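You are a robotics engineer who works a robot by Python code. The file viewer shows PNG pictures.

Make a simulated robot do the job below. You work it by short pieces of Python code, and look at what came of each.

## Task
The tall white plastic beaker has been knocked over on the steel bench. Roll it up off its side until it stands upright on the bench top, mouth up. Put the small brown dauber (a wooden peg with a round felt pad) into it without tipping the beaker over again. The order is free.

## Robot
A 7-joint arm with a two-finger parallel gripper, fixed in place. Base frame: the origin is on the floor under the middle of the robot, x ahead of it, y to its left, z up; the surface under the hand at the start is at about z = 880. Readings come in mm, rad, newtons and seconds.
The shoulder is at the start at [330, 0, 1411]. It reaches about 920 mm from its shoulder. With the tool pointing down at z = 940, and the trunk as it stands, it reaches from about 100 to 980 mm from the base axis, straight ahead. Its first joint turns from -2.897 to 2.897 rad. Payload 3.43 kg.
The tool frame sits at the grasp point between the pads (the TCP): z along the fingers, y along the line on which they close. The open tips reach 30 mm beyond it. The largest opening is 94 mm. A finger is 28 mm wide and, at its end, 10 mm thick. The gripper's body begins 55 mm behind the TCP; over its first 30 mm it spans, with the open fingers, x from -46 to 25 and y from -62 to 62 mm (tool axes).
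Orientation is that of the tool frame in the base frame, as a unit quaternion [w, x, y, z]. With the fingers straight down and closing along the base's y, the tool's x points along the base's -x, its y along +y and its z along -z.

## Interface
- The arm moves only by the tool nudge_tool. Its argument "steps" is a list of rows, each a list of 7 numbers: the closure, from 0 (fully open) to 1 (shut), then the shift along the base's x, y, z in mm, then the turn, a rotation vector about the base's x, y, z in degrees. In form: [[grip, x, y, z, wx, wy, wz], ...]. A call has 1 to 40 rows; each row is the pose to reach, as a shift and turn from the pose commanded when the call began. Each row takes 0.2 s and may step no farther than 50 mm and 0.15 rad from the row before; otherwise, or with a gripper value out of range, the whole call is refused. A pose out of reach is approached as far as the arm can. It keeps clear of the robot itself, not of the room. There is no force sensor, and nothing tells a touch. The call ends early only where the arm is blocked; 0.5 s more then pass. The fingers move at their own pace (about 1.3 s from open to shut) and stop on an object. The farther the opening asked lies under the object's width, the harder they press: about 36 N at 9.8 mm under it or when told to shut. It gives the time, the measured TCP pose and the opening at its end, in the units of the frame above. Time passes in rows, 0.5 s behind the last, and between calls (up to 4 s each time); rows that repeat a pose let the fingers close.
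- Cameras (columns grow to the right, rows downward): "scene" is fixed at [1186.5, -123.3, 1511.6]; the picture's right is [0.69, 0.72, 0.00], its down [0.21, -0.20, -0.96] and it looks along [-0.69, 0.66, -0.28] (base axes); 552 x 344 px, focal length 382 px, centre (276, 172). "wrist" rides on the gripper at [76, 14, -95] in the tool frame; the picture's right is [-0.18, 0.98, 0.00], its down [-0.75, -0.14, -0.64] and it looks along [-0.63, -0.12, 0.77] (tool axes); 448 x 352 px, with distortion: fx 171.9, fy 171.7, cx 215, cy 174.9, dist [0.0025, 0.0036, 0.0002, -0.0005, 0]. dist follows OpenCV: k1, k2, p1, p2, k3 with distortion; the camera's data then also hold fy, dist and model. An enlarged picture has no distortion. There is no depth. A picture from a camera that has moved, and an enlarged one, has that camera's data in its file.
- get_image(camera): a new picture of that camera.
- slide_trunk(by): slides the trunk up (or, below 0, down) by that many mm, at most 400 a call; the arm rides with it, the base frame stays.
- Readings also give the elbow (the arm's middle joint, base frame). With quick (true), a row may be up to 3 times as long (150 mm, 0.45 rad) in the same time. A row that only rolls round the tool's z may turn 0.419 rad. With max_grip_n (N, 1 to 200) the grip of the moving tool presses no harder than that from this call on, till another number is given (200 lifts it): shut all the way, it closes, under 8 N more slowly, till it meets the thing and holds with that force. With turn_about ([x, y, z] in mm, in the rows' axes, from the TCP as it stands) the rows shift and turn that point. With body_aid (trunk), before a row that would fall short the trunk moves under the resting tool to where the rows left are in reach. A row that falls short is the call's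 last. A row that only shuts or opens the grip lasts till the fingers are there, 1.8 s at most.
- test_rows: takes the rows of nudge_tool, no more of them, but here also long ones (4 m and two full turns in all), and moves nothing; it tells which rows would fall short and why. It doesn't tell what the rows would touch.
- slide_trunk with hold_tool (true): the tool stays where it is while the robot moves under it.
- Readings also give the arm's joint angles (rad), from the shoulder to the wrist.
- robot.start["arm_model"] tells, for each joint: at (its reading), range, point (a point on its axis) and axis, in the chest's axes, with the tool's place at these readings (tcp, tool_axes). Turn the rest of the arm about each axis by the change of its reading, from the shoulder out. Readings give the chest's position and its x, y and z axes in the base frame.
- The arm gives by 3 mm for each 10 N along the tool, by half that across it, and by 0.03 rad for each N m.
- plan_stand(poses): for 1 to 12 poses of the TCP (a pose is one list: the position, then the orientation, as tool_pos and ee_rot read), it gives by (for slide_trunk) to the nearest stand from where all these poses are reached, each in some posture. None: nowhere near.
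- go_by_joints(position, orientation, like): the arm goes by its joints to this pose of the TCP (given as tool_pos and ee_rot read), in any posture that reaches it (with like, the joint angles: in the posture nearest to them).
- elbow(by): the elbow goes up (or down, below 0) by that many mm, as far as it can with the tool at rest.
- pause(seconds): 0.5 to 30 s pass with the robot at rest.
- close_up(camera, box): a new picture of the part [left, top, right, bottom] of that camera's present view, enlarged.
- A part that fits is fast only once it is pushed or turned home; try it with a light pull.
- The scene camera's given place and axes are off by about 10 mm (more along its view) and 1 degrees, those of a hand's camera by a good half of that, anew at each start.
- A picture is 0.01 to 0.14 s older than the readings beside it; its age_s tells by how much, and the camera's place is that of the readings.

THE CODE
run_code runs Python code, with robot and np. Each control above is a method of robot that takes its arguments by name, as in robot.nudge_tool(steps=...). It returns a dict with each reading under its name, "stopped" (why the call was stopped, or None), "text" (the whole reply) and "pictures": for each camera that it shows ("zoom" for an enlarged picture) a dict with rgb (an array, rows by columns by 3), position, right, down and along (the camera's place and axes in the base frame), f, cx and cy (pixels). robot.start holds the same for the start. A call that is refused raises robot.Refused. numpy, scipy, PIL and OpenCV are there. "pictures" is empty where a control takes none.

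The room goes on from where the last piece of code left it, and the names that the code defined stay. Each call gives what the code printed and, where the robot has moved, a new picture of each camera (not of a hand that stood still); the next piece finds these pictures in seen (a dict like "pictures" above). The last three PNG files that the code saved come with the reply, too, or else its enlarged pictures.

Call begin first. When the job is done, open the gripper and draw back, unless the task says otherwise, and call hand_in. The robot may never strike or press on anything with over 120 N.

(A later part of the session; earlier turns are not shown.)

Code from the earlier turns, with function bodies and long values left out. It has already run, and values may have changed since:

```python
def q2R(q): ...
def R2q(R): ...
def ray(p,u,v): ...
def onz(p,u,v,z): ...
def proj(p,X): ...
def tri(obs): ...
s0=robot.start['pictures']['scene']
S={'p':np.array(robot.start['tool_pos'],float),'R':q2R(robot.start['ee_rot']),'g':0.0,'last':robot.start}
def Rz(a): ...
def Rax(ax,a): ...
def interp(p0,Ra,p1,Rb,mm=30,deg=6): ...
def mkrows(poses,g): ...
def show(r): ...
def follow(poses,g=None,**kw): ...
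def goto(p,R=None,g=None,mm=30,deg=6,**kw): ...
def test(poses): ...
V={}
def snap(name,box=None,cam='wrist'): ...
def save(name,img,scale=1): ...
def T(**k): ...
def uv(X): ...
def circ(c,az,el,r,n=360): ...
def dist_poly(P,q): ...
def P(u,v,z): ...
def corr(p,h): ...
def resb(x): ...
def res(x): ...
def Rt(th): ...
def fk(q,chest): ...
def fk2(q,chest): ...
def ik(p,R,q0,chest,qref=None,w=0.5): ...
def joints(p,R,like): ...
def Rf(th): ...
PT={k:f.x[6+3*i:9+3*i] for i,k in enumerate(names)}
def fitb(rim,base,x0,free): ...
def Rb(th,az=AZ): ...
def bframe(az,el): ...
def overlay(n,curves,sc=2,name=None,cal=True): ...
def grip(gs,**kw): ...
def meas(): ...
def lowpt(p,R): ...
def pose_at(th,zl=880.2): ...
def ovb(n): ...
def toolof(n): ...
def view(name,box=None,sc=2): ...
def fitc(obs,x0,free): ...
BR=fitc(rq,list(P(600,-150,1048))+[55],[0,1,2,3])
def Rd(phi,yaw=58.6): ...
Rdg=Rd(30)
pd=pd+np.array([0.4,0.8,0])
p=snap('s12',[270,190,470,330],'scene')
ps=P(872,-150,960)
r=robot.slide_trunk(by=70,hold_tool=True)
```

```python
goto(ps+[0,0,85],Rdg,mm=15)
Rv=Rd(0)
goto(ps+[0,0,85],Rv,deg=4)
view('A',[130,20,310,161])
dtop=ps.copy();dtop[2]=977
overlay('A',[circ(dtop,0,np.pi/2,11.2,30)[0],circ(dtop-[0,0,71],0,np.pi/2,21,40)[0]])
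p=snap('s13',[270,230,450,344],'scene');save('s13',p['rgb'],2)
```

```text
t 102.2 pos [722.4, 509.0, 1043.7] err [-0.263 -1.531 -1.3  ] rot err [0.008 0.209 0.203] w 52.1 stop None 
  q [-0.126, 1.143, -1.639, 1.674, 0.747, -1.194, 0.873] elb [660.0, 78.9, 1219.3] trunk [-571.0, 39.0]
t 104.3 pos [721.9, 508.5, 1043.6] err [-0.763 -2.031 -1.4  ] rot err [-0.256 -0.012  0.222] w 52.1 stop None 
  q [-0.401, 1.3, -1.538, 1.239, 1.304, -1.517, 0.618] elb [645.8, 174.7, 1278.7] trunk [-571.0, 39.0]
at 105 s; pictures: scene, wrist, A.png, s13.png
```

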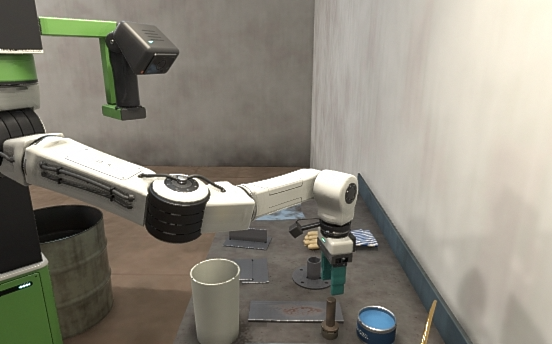

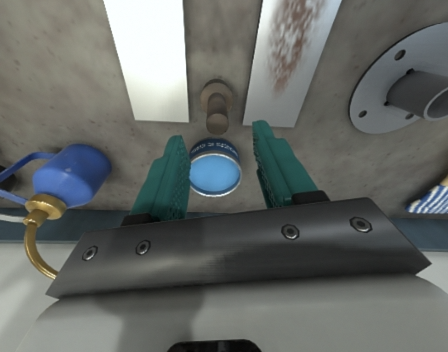

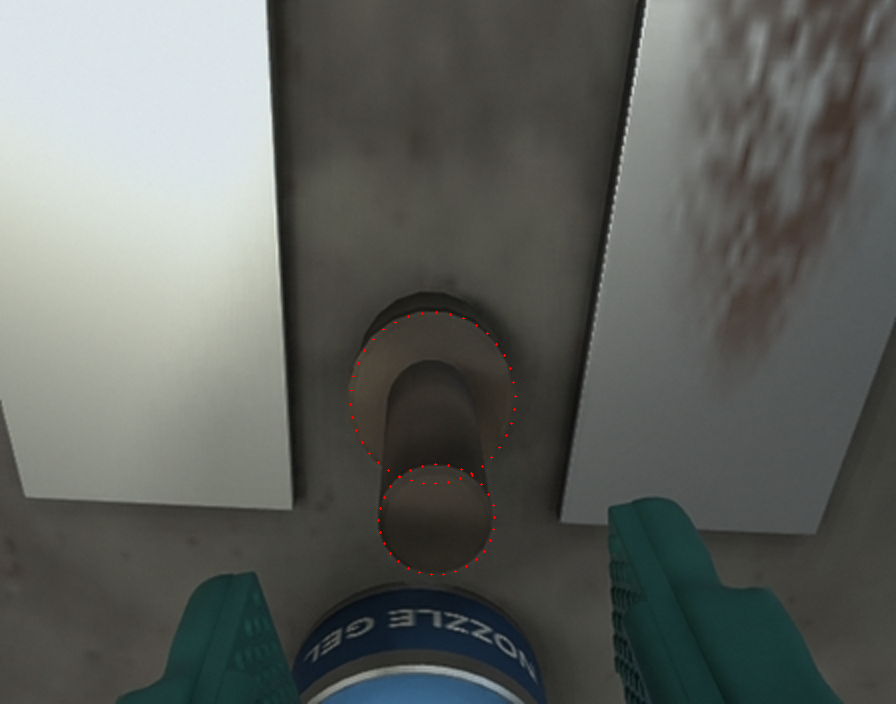

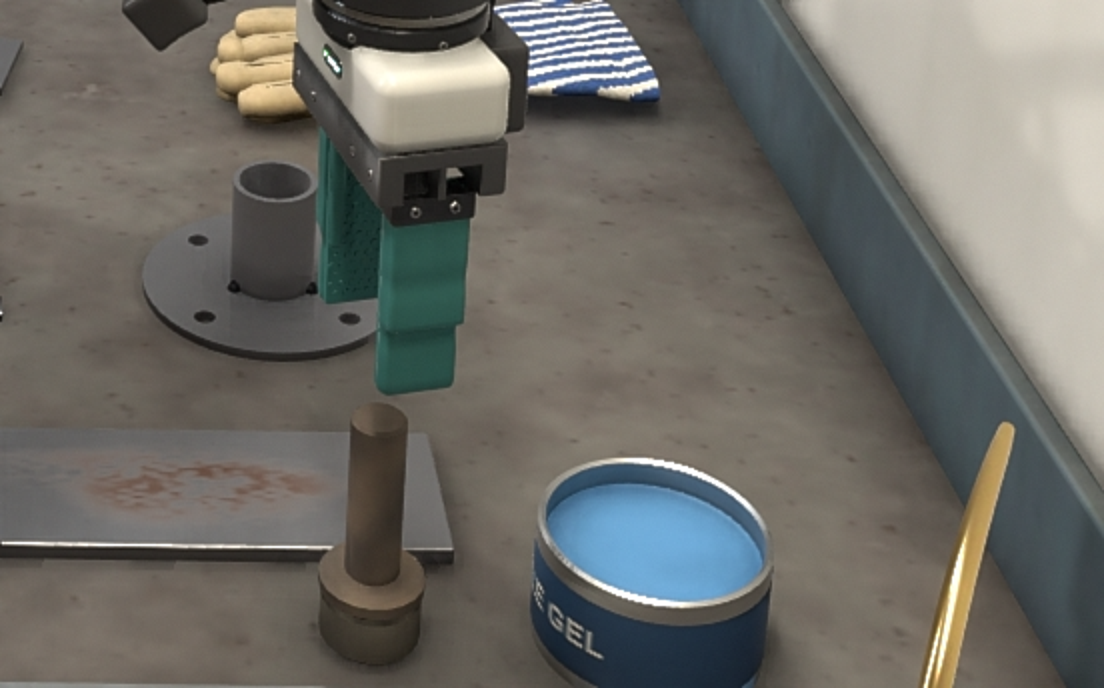

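```python
pg2=ps.copy();pg2[2]=995
goto(pg2+[0.5,0.8,0],Rv,mm=8)
view('B',[130,40,310,181])
grip([0.6,0.68,0.73,0.78,0.85,0.95,1,1],max_grip_n=30)
view('C',[130,40,310,181])
p=snap('s14',[270,250,420,344],'scene');save('s14',p['rgb'],2)
print(toolof('B')[0],toolof('C')[0],S['last']['tool_pos'])
goto(S['p']+[0,0,40],Rv,mm=8)
view('D',[130,40,310,181])
```

```text
t 106.7 pos [722.6, 508.7, 995.1] err [-0.563 -2.631  0.1  ] rot err [-0.2   -0.112  0.222] w 52.1 stop None 
  q [-0.433, 1.23, -1.559, 1.154, 1.251, -1.447, 0.579] elb [633.7, 183.3, 1253.6] trunk [-571.0, 39.0]
t 109.9 pos [722.7, 508.7, 994.9] err [-0.463 -2.631 -0.1  ] rot err [-0.312  0.088  0.222] w 20.8 stop None 
  q [-0.435, 1.23, -1.557, 1.15, 1.253, -1.449, 0.576] elb [632.9, 179.7, 1252.5] trunk [-571.0, 39.0]
[721.562 510.699 997.165] [721.006 509.77  996.736] [722.7, 508.7, 994.9]
t 111.9 pos [721.2, 509.4, 1034.8] err [-1.963 -1.931 -0.2  ] rot err [-0.256 -0.012  0.222] w 20.8 stop None 
  q [-0.408, 1.286, -1.538, 1.225, 1.292, -1.508, 0.613] elb [641.2, 172.7, 1270.7] trunk [-571.0, 39.0]
at 112 s; pictures: scene, wrist, C.png, s14.png, D.png
```

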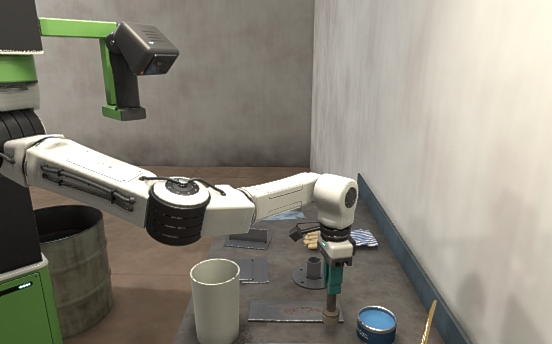

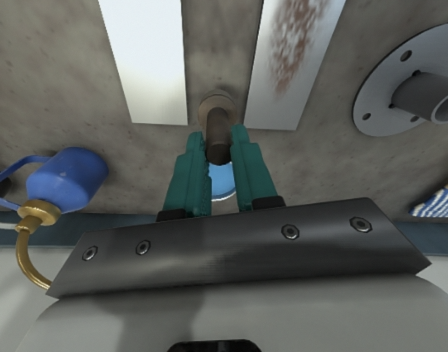

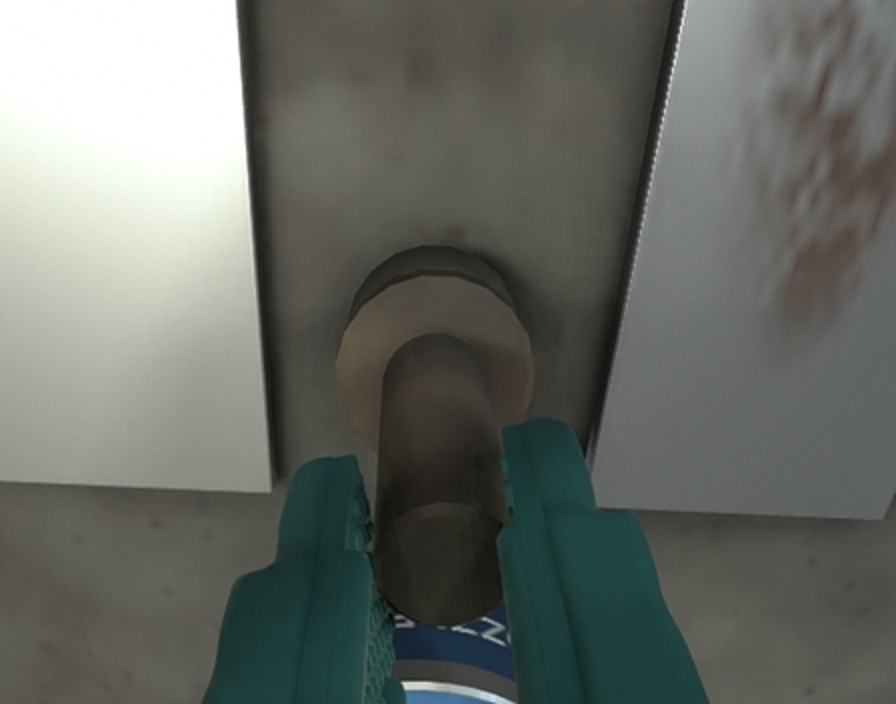

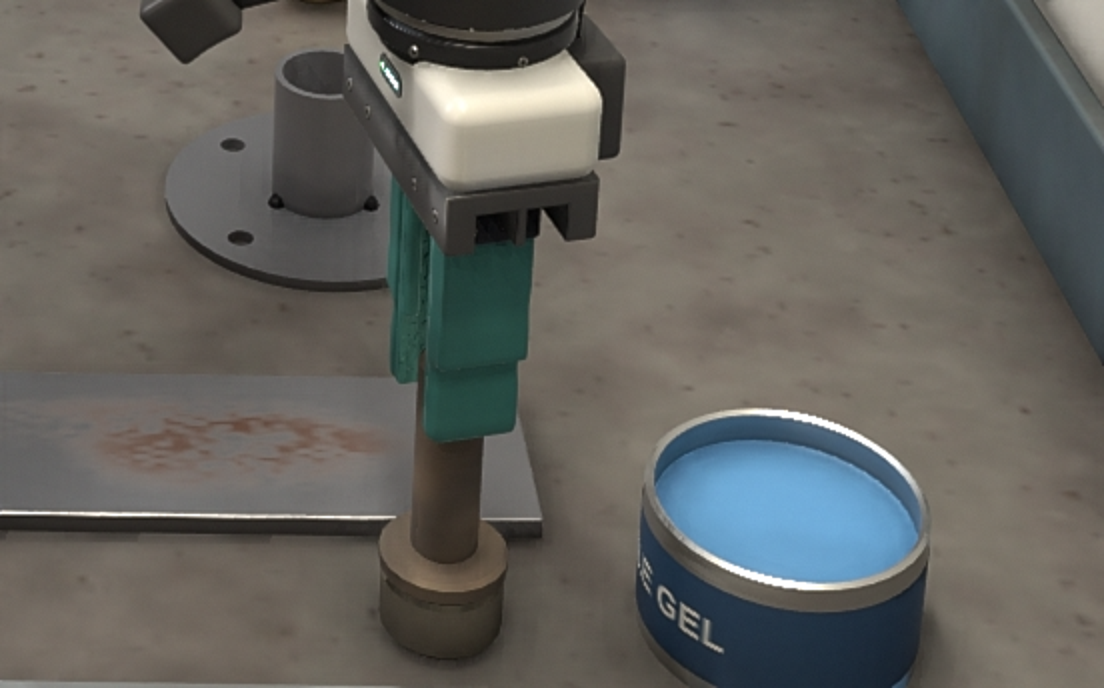

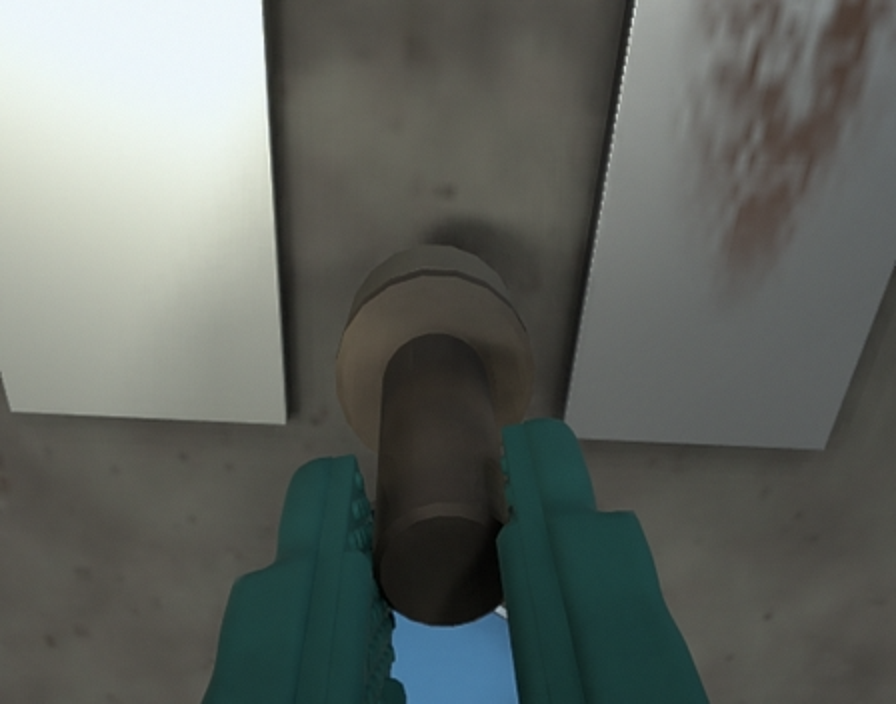

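```python
goto(P(840,-150,1205),Rv,mm=20)
r=robot.slide_trunk(by=30,hold_tool=True);S['last']=r;show(r)
pb=BR[:3].copy()
def at(z): return np.array([pb[0],pb[1],z])
test([(at(1205),Rv),(at(1100),Rv),(at(998),Rv),(at(1150),Rv)])
goto(at(1205),Rv,mm=15)
view('E',[100,10,330,191])
overlay('E',[circ(BR[:3],0,np.pi/2,55.5,80)[0],circ(at(884),0,np.pi/2,46.5,60)[0]])
p=snap('s15',[130,170,330,344],'scene');save('s15',p['rgb'],2)
```

```text
t 114.5 pos [699.7, 485.9, 1203.4] err [-0.336 -2.004 -1.6  ] rot err [-0.256 -0.012  0.222] w 20.8 stop None 
  q [-0.309, 1.487, -1.37, 1.503, 1.471, -1.768, 0.768] elb [671.4, 146.7, 1352.5] trunk [-571.0, 39.0]
t 115.8 pos [699.2, 486.1, 1203.2] err [-0.836 -1.804 -1.8  ] rot err [-0.256 -0.012  0.222] w 20.8 stop None 
  q [-0.302, 1.456, -1.419, 1.508, 1.445, -1.717, 0.768] elb [670.5, 146.6, 1368.1] trunk [-601.0, 9.0]
every row is in reach
t 119.3 pos [528.1, 316.6, 1202.9] err [-3.074 -1.753 -2.1  ] rot err [-0.256 -0.012  0.222] w 20.8 stop None 
  q [0.045, 1.477, -1.527, 2.45, 1.545, -1.674, 1.375] elb [699.4, 19.9, 1378.2] trunk [-601.0, 9.0]
at 120 s; pictures: scene, wrist, E.png, s15.png
```

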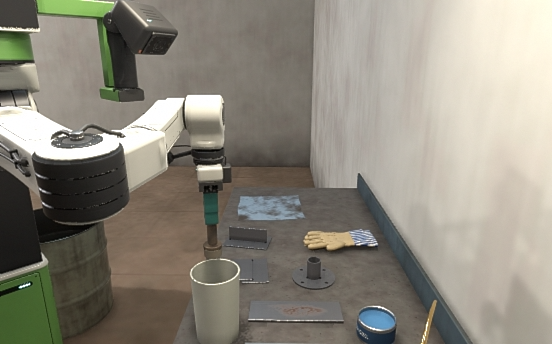

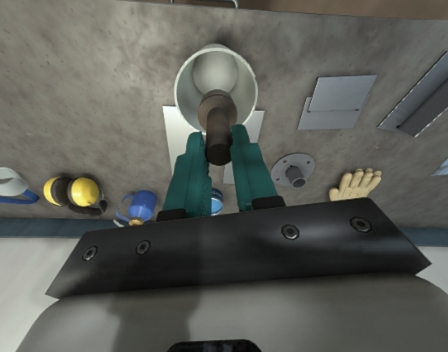

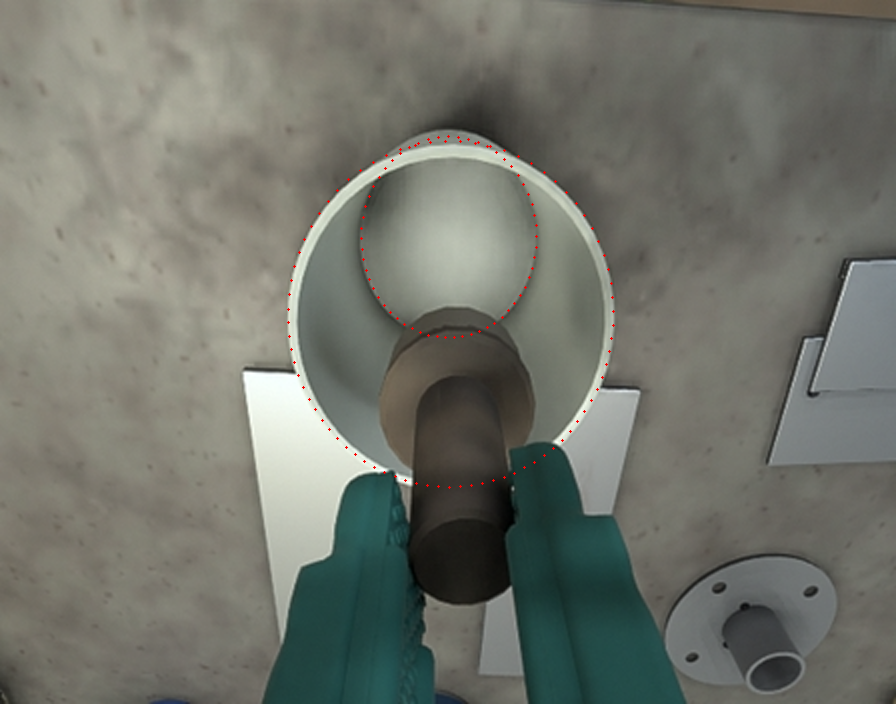

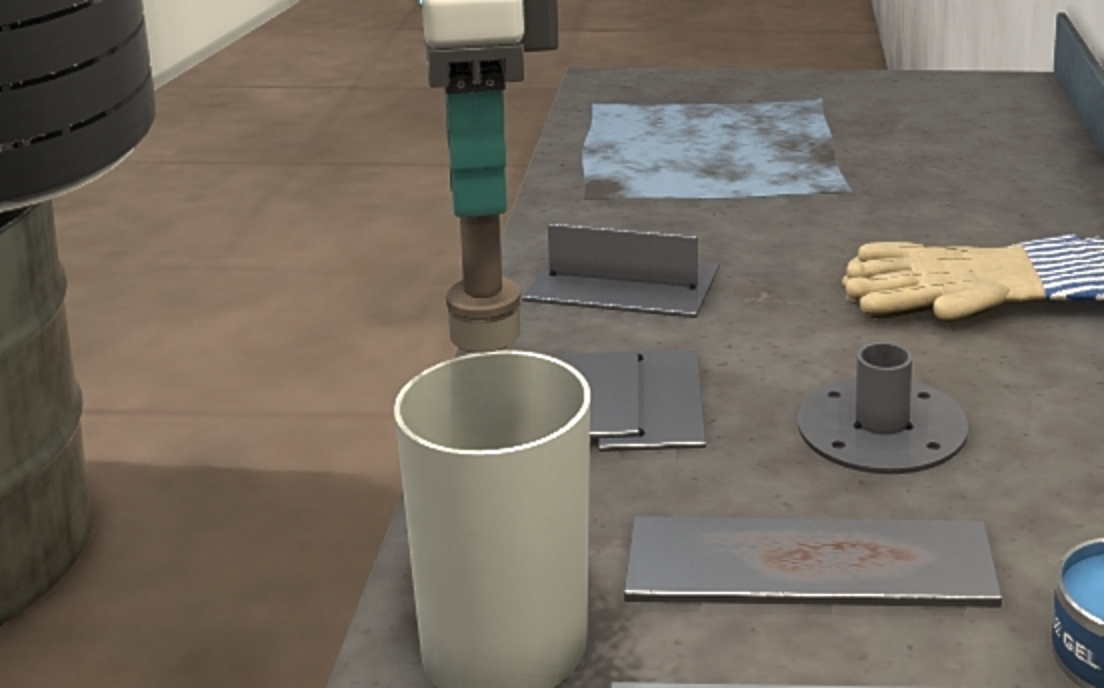

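```python
pb=BR[:3]+np.array([1.5,1.0,0])
goto(at(1090),Rv,mm=15)
if np.linalg.norm((np.array(S['last']['tool_pos'])-BR[:3])[:2])<5 and not S['last']['stopped']:
    goto(at(1015),Rv,mm=10)
view('F',[100,10,330,191])
print(toolof('F')[0],S['last']['tool_pos'])
p=snap('s16',[160,220,280,344],'scene');save('s16',p['rgb'],2)
```

```text
t 121.9 pos [532.6, 318.3, 1089.7] err [-0.074 -1.053 -0.3  ] rot err [-0.256 -0.012  0.222] w 20.8 stop None 
  q [0.066, 1.312, -1.838, 2.37, 1.203, -1.578, 1.311] elb [688.4, 13.6, 1306.1] trunk [-605.0, 5.0]
t 124.0 pos [533.8, 316.8, 1013.0] err [ 1.126 -2.553 -2.   ] rot err [-0.256 -0.012  0.222] w 20.8 stop None 
  q [0.075, 1.215, -2.011, 2.26, 1.019, -1.487, 1.264] elb [673.9, 8.4, 1263.6] trunk [-605.0, 5.0]
[ 531.954  318.158 1016.248] [533.8, 316.7, 1013.1]
at 125 s; pictures: scene, wrist, F.png, s16.png
```

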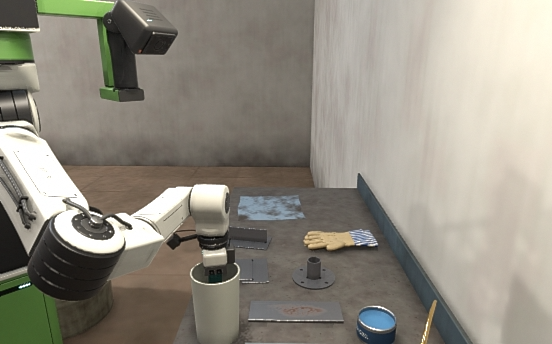

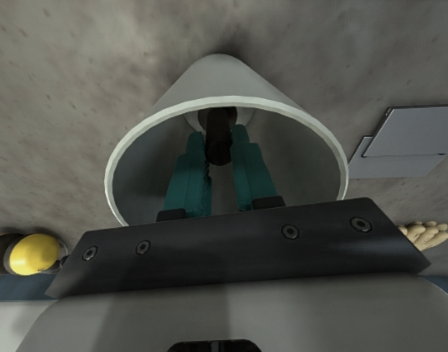

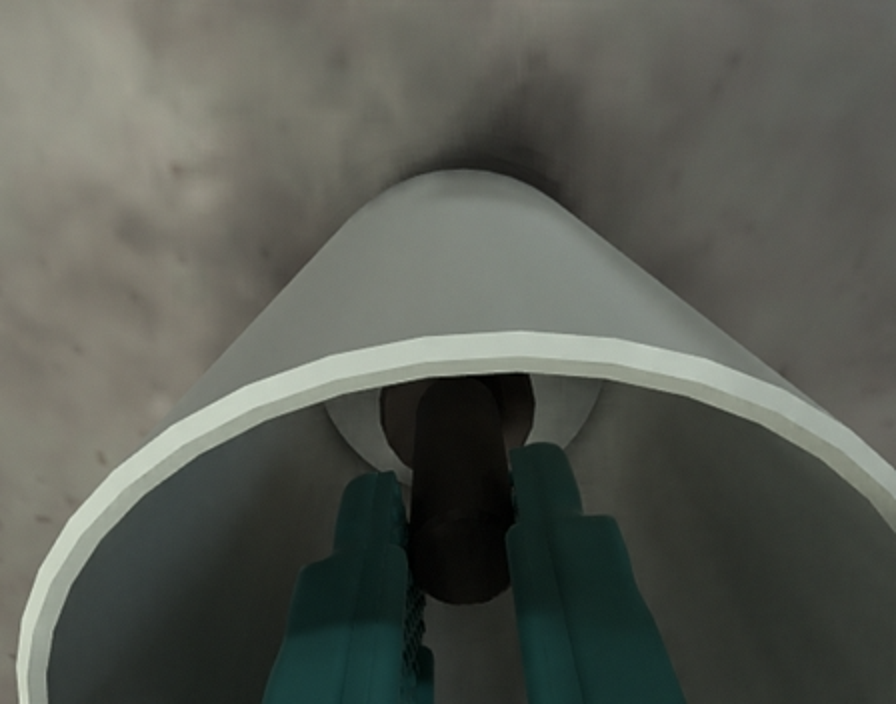

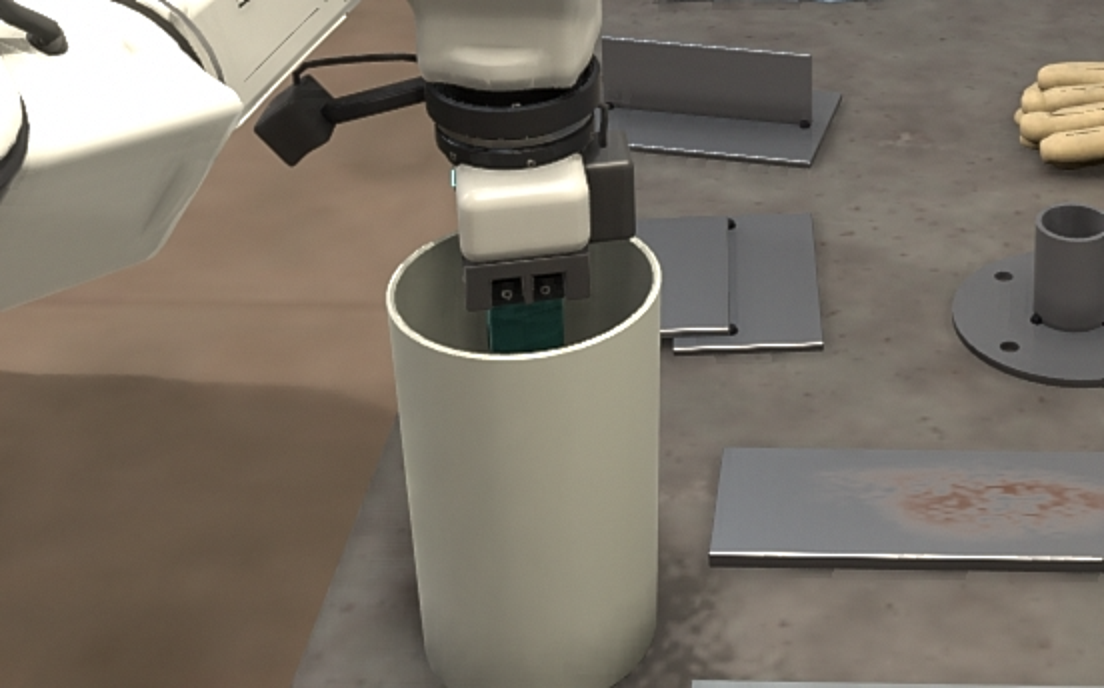

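```python
def rimrow(p):
    g=p['rgb'].astype(float).mean(2)[:,215:245].mean(1);d=np.diff(g)
    i=120+np.argmax(d[120:260]);a,b,c=d[i-1:i+2];return i+0.5*(a-c)/(a-2*b+c)
print(1015,rimrow(V['F']))
for z in(1007,1004,1002,1000.5,999.2):
    goto(at(z),Rv,mm=3);view('G',[100,10,330,191]);print('   ',z,rimrow(V['G']),toolof('G')[0][2],S['last']['tool_pos'][2])
p=snap('s17',[160,220,280,344],'scene');save('s17',p['rgb'],2)
```

```text
1015 166.1962669683258
t 125.5 pos [531.8, 318.1, 1005.9] err [-0.874 -1.253 -1.1  ] rot err [-0.256 -0.012  0.222] w 20.8 stop None 
  q [0.073, 1.204, -2.023, 2.244, 1.005, -1.478, 1.257] elb [672.4, 12.1, 1262.4] trunk [-605.0, 5.0]
    1007 177.4667528629479 1008.0967329960001 1005.9
t 126.4 pos [532.7, 316.2, 1003.5] err [ 0.026 -3.153 -0.5  ] rot err [-0.256 -0.012  0.222] w 20.8 stop None 
  q [0.073, 1.199, -2.028, 2.238, 0.998, -1.475, 1.253] elb [668.7, 9.0, 1259.8] trunk [-605.0, 5.0]
    1004 185.34002529244387 1004.6127899810001 1003.7
t 127.6 pos [532.1, 316.4, 999.5] err [-0.574 -2.953 -2.5  ] rot err [-0.256 -0.012  0.222] w 20.8 stop None 
  q [0.075, 1.196, -2.033, 2.236, 0.993, -1.473, 1.255] elb [671.1, 7.4, 1259.3] trunk [-605.0, 5.0]
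    1002 197.7914539400666 1003.390711033 999.5
t 128.5 pos [532.3, 316.5, 999.1] err [-0.374 -2.853 -1.4  ] rot err [-0.256 -0.012  0.222] w 20.8 stop None 
  q [0.075, 1.196, -2.033, 2.234, 0.991, -1.471, 1.253] elb [671.1, 7.4, 1259.3] trunk [-605.0, 5.0]
    1000.5 197.93286254227172 1002.890711033 999.0
t 129.4 pos [531.3, 317.7, 999.3] err [-1.374 -1.653  0.1  ] rot err [-0.256 -0.012  0.222] w 20.8 stop None 
  q [0.073, 1.192, -2.035, 2.231, 0.99, -1.471, 1.253] elb [670.2, 7.9, 1260.0] trunk [-605.0, 5.0]
    999.2 200.1203895565686 999.710464101 999.3
at 130 s; pictures: scene, wrist, G.png, s17.png
```

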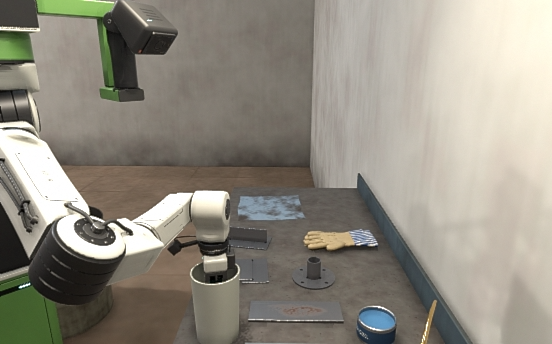

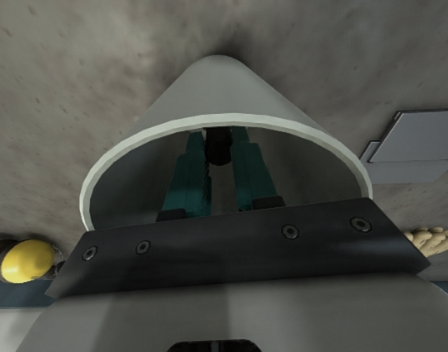

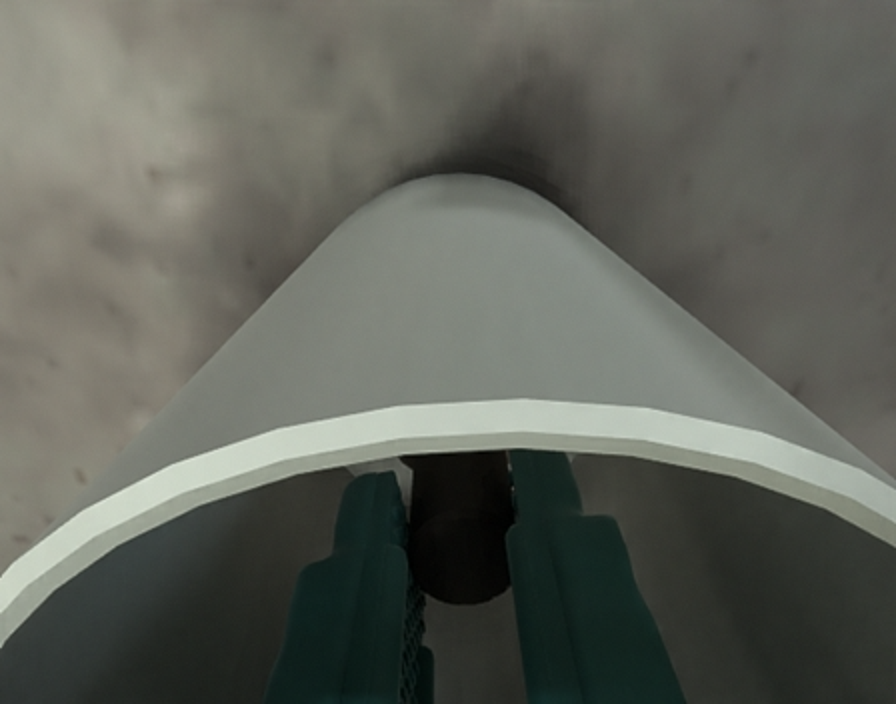

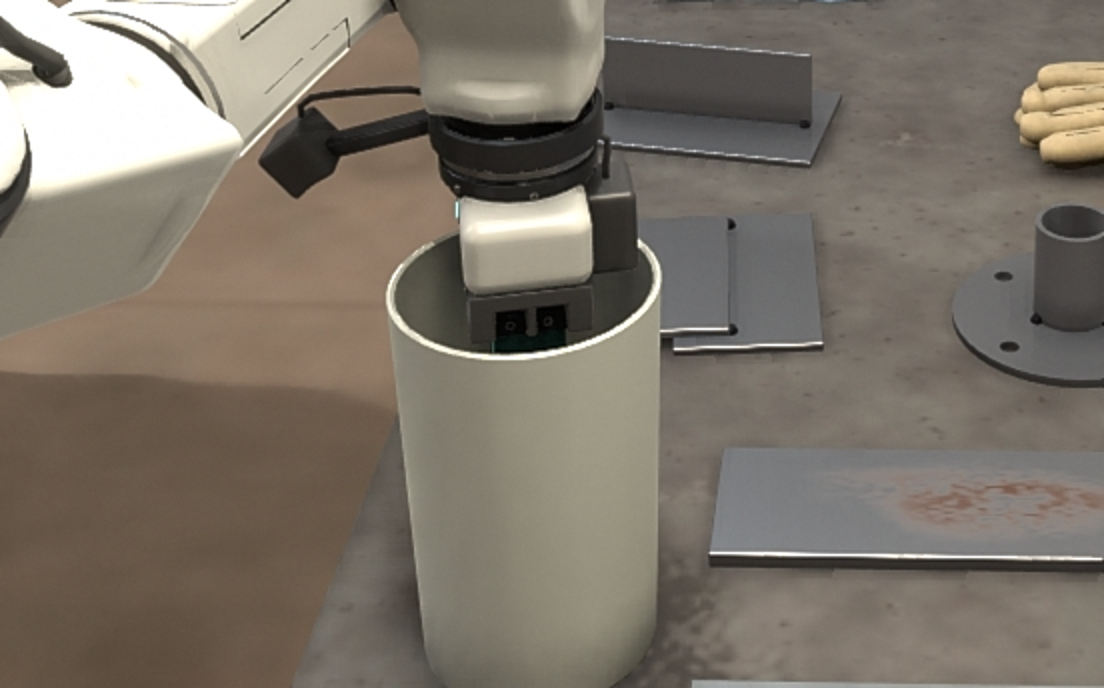

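```python
grip([0.82,0.79,0.76,0.73,0.69,0.64,0.62,0.62])
view('H',[100,10,330,191])
goto(at(1030),Rv,mm=6)
goto(at(1130),Rv,mm=12)
view('I',[100,10,330,191])
p=snap('s18',[130,200,450,344],'scene');save('s18',p['rgb'],2)
```

```text
t 133.2 pos [531.4, 316.6, 997.2] err [-1.274 -2.753 -2.   ] rot err [-0.212  0.144  0.222] w 36.0 stop None 
  q [0.077, 1.19, -2.039, 2.232, 0.988, -1.47, 1.251] elb [669.9, 6.3, 1257.4] trunk [-605.0, 5.0]
t 135.2 pos [531.6, 316.7, 1029.4] err [-1.074 -2.653 -0.6  ] rot err [-0.212  0.144  0.222] w 36.0 stop None 
  q [0.077, 1.236, -1.976, 2.29, 1.056, -1.508, 1.272] elb [673.8, 7.8, 1275.0] trunk [-605.0, 5.0]
t 137.4 pos [532.2, 316.9, 1128.2] err [-0.474 -2.453 -1.8  ] rot err [-0.212  0.144  0.222] w 36.0 stop None 
  q [0.068, 1.358, -1.73, 2.414, 1.312, -1.625, 1.33] elb [694.6, 11.1, 1326.6] trunk [-605.0, 5.0]
at 138 s; pictures: scene, wrist, H.png, I.png, s18.png
```

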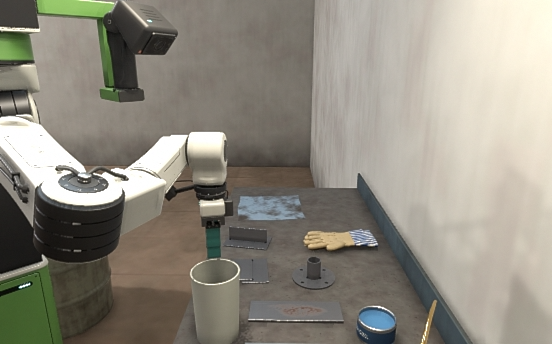

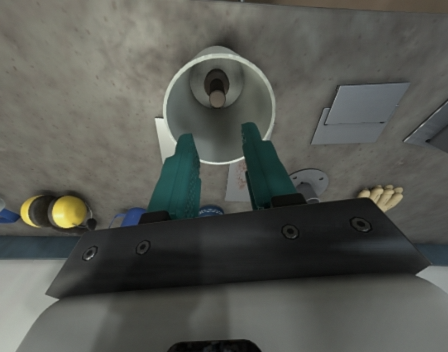

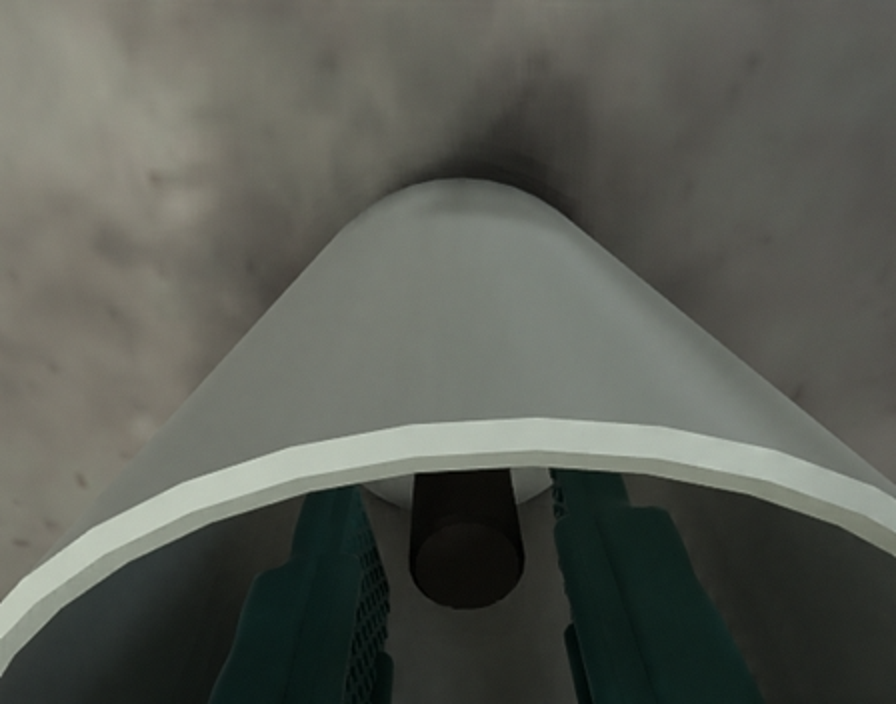

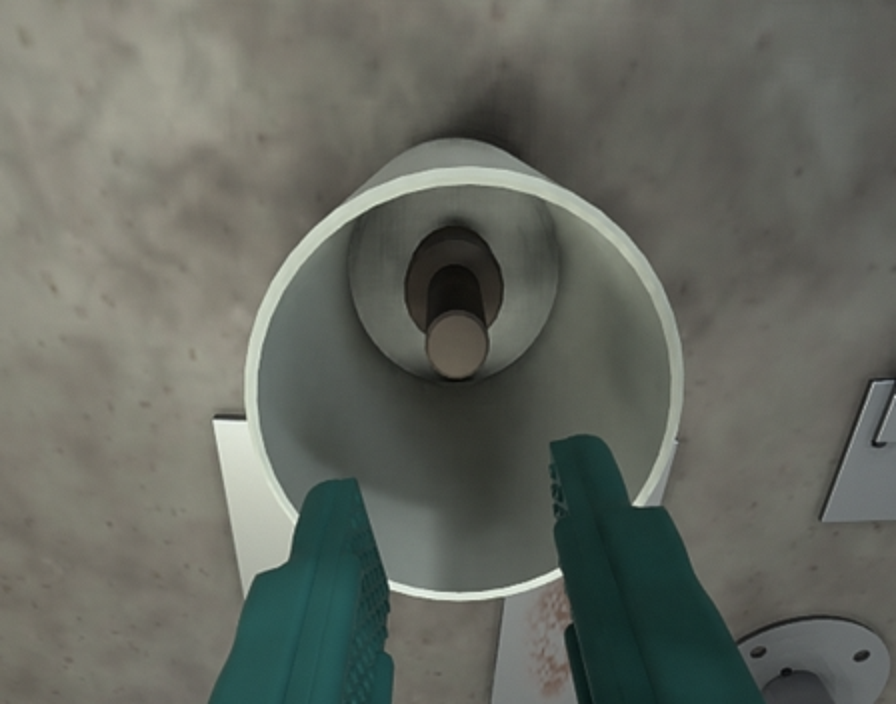

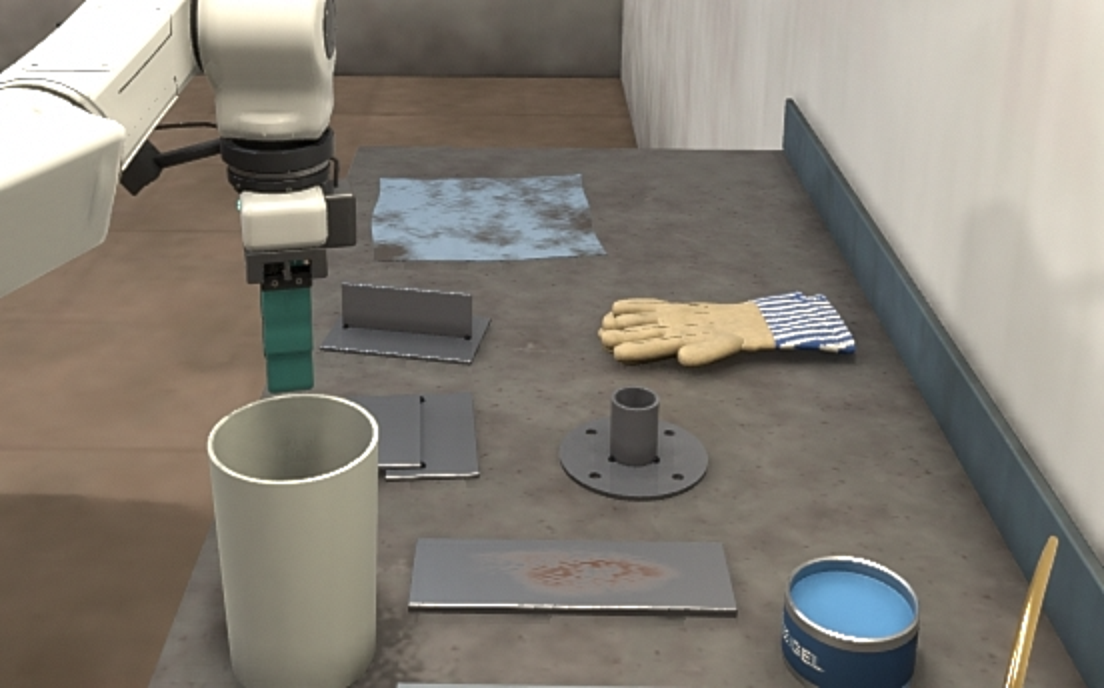

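```python
goto(P(650,-180,1280),Rv,g=0.0,mm=20)
robot.pause(seconds=3)
view('J',[110,0,340,181])
s1=robot.get_image(camera='scene')['pictures']['scene']
save('cmp',np.vstack([s0['rgb'][170:,150:480],s1['rgb'][170:,150:480]]),3)
overlay('J',[circ(PT[k],0,np.pi/2,2,10)[0] for k in('Lo','Li','Ri','Ro','Lof','Rif','Rof')]+[circ(BR[:3],0,np.pi/2,55.5,60)[0]])
```

```text
t 140.2 pos [587.1, 329.5, 1279.1] err [ 0.201 -2.84  -0.9  ] rot err [0.044 0.156 0.222] w 94.2 stop None 
  q [0.079, 1.641, -1.372, 2.274, 1.754, -1.676, 1.187] elb [699.8, 9.6, 1444.3] trunk [-605.0, 5.0]
at 144 s; pictures: scene, wrist, cmp.png, J.png
```

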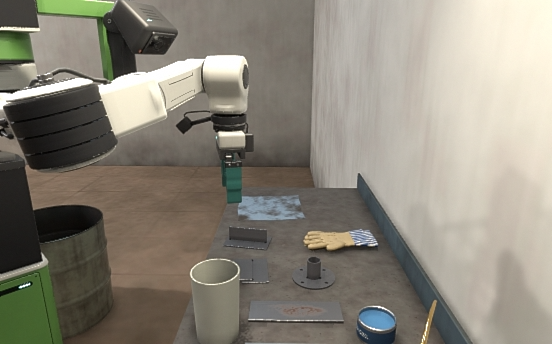

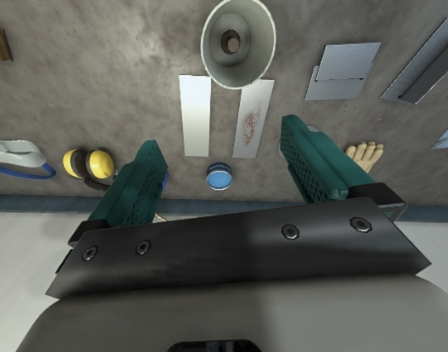

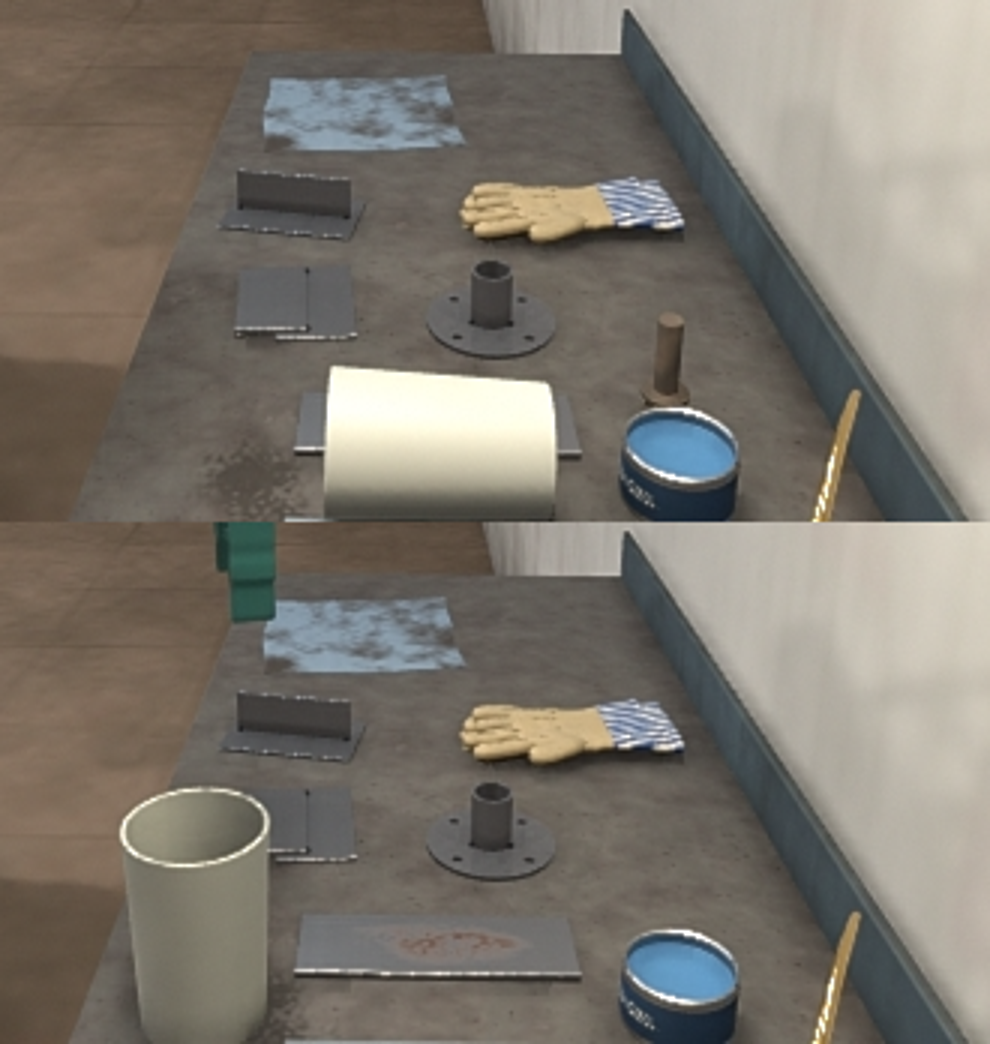

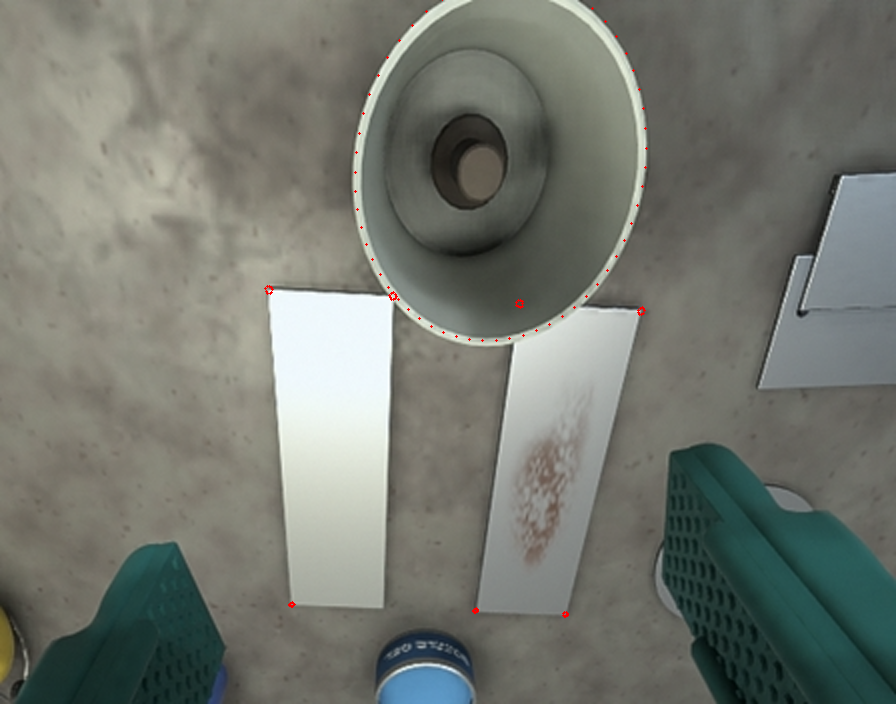

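Request:
hand_in()

```text
Handed in.
```

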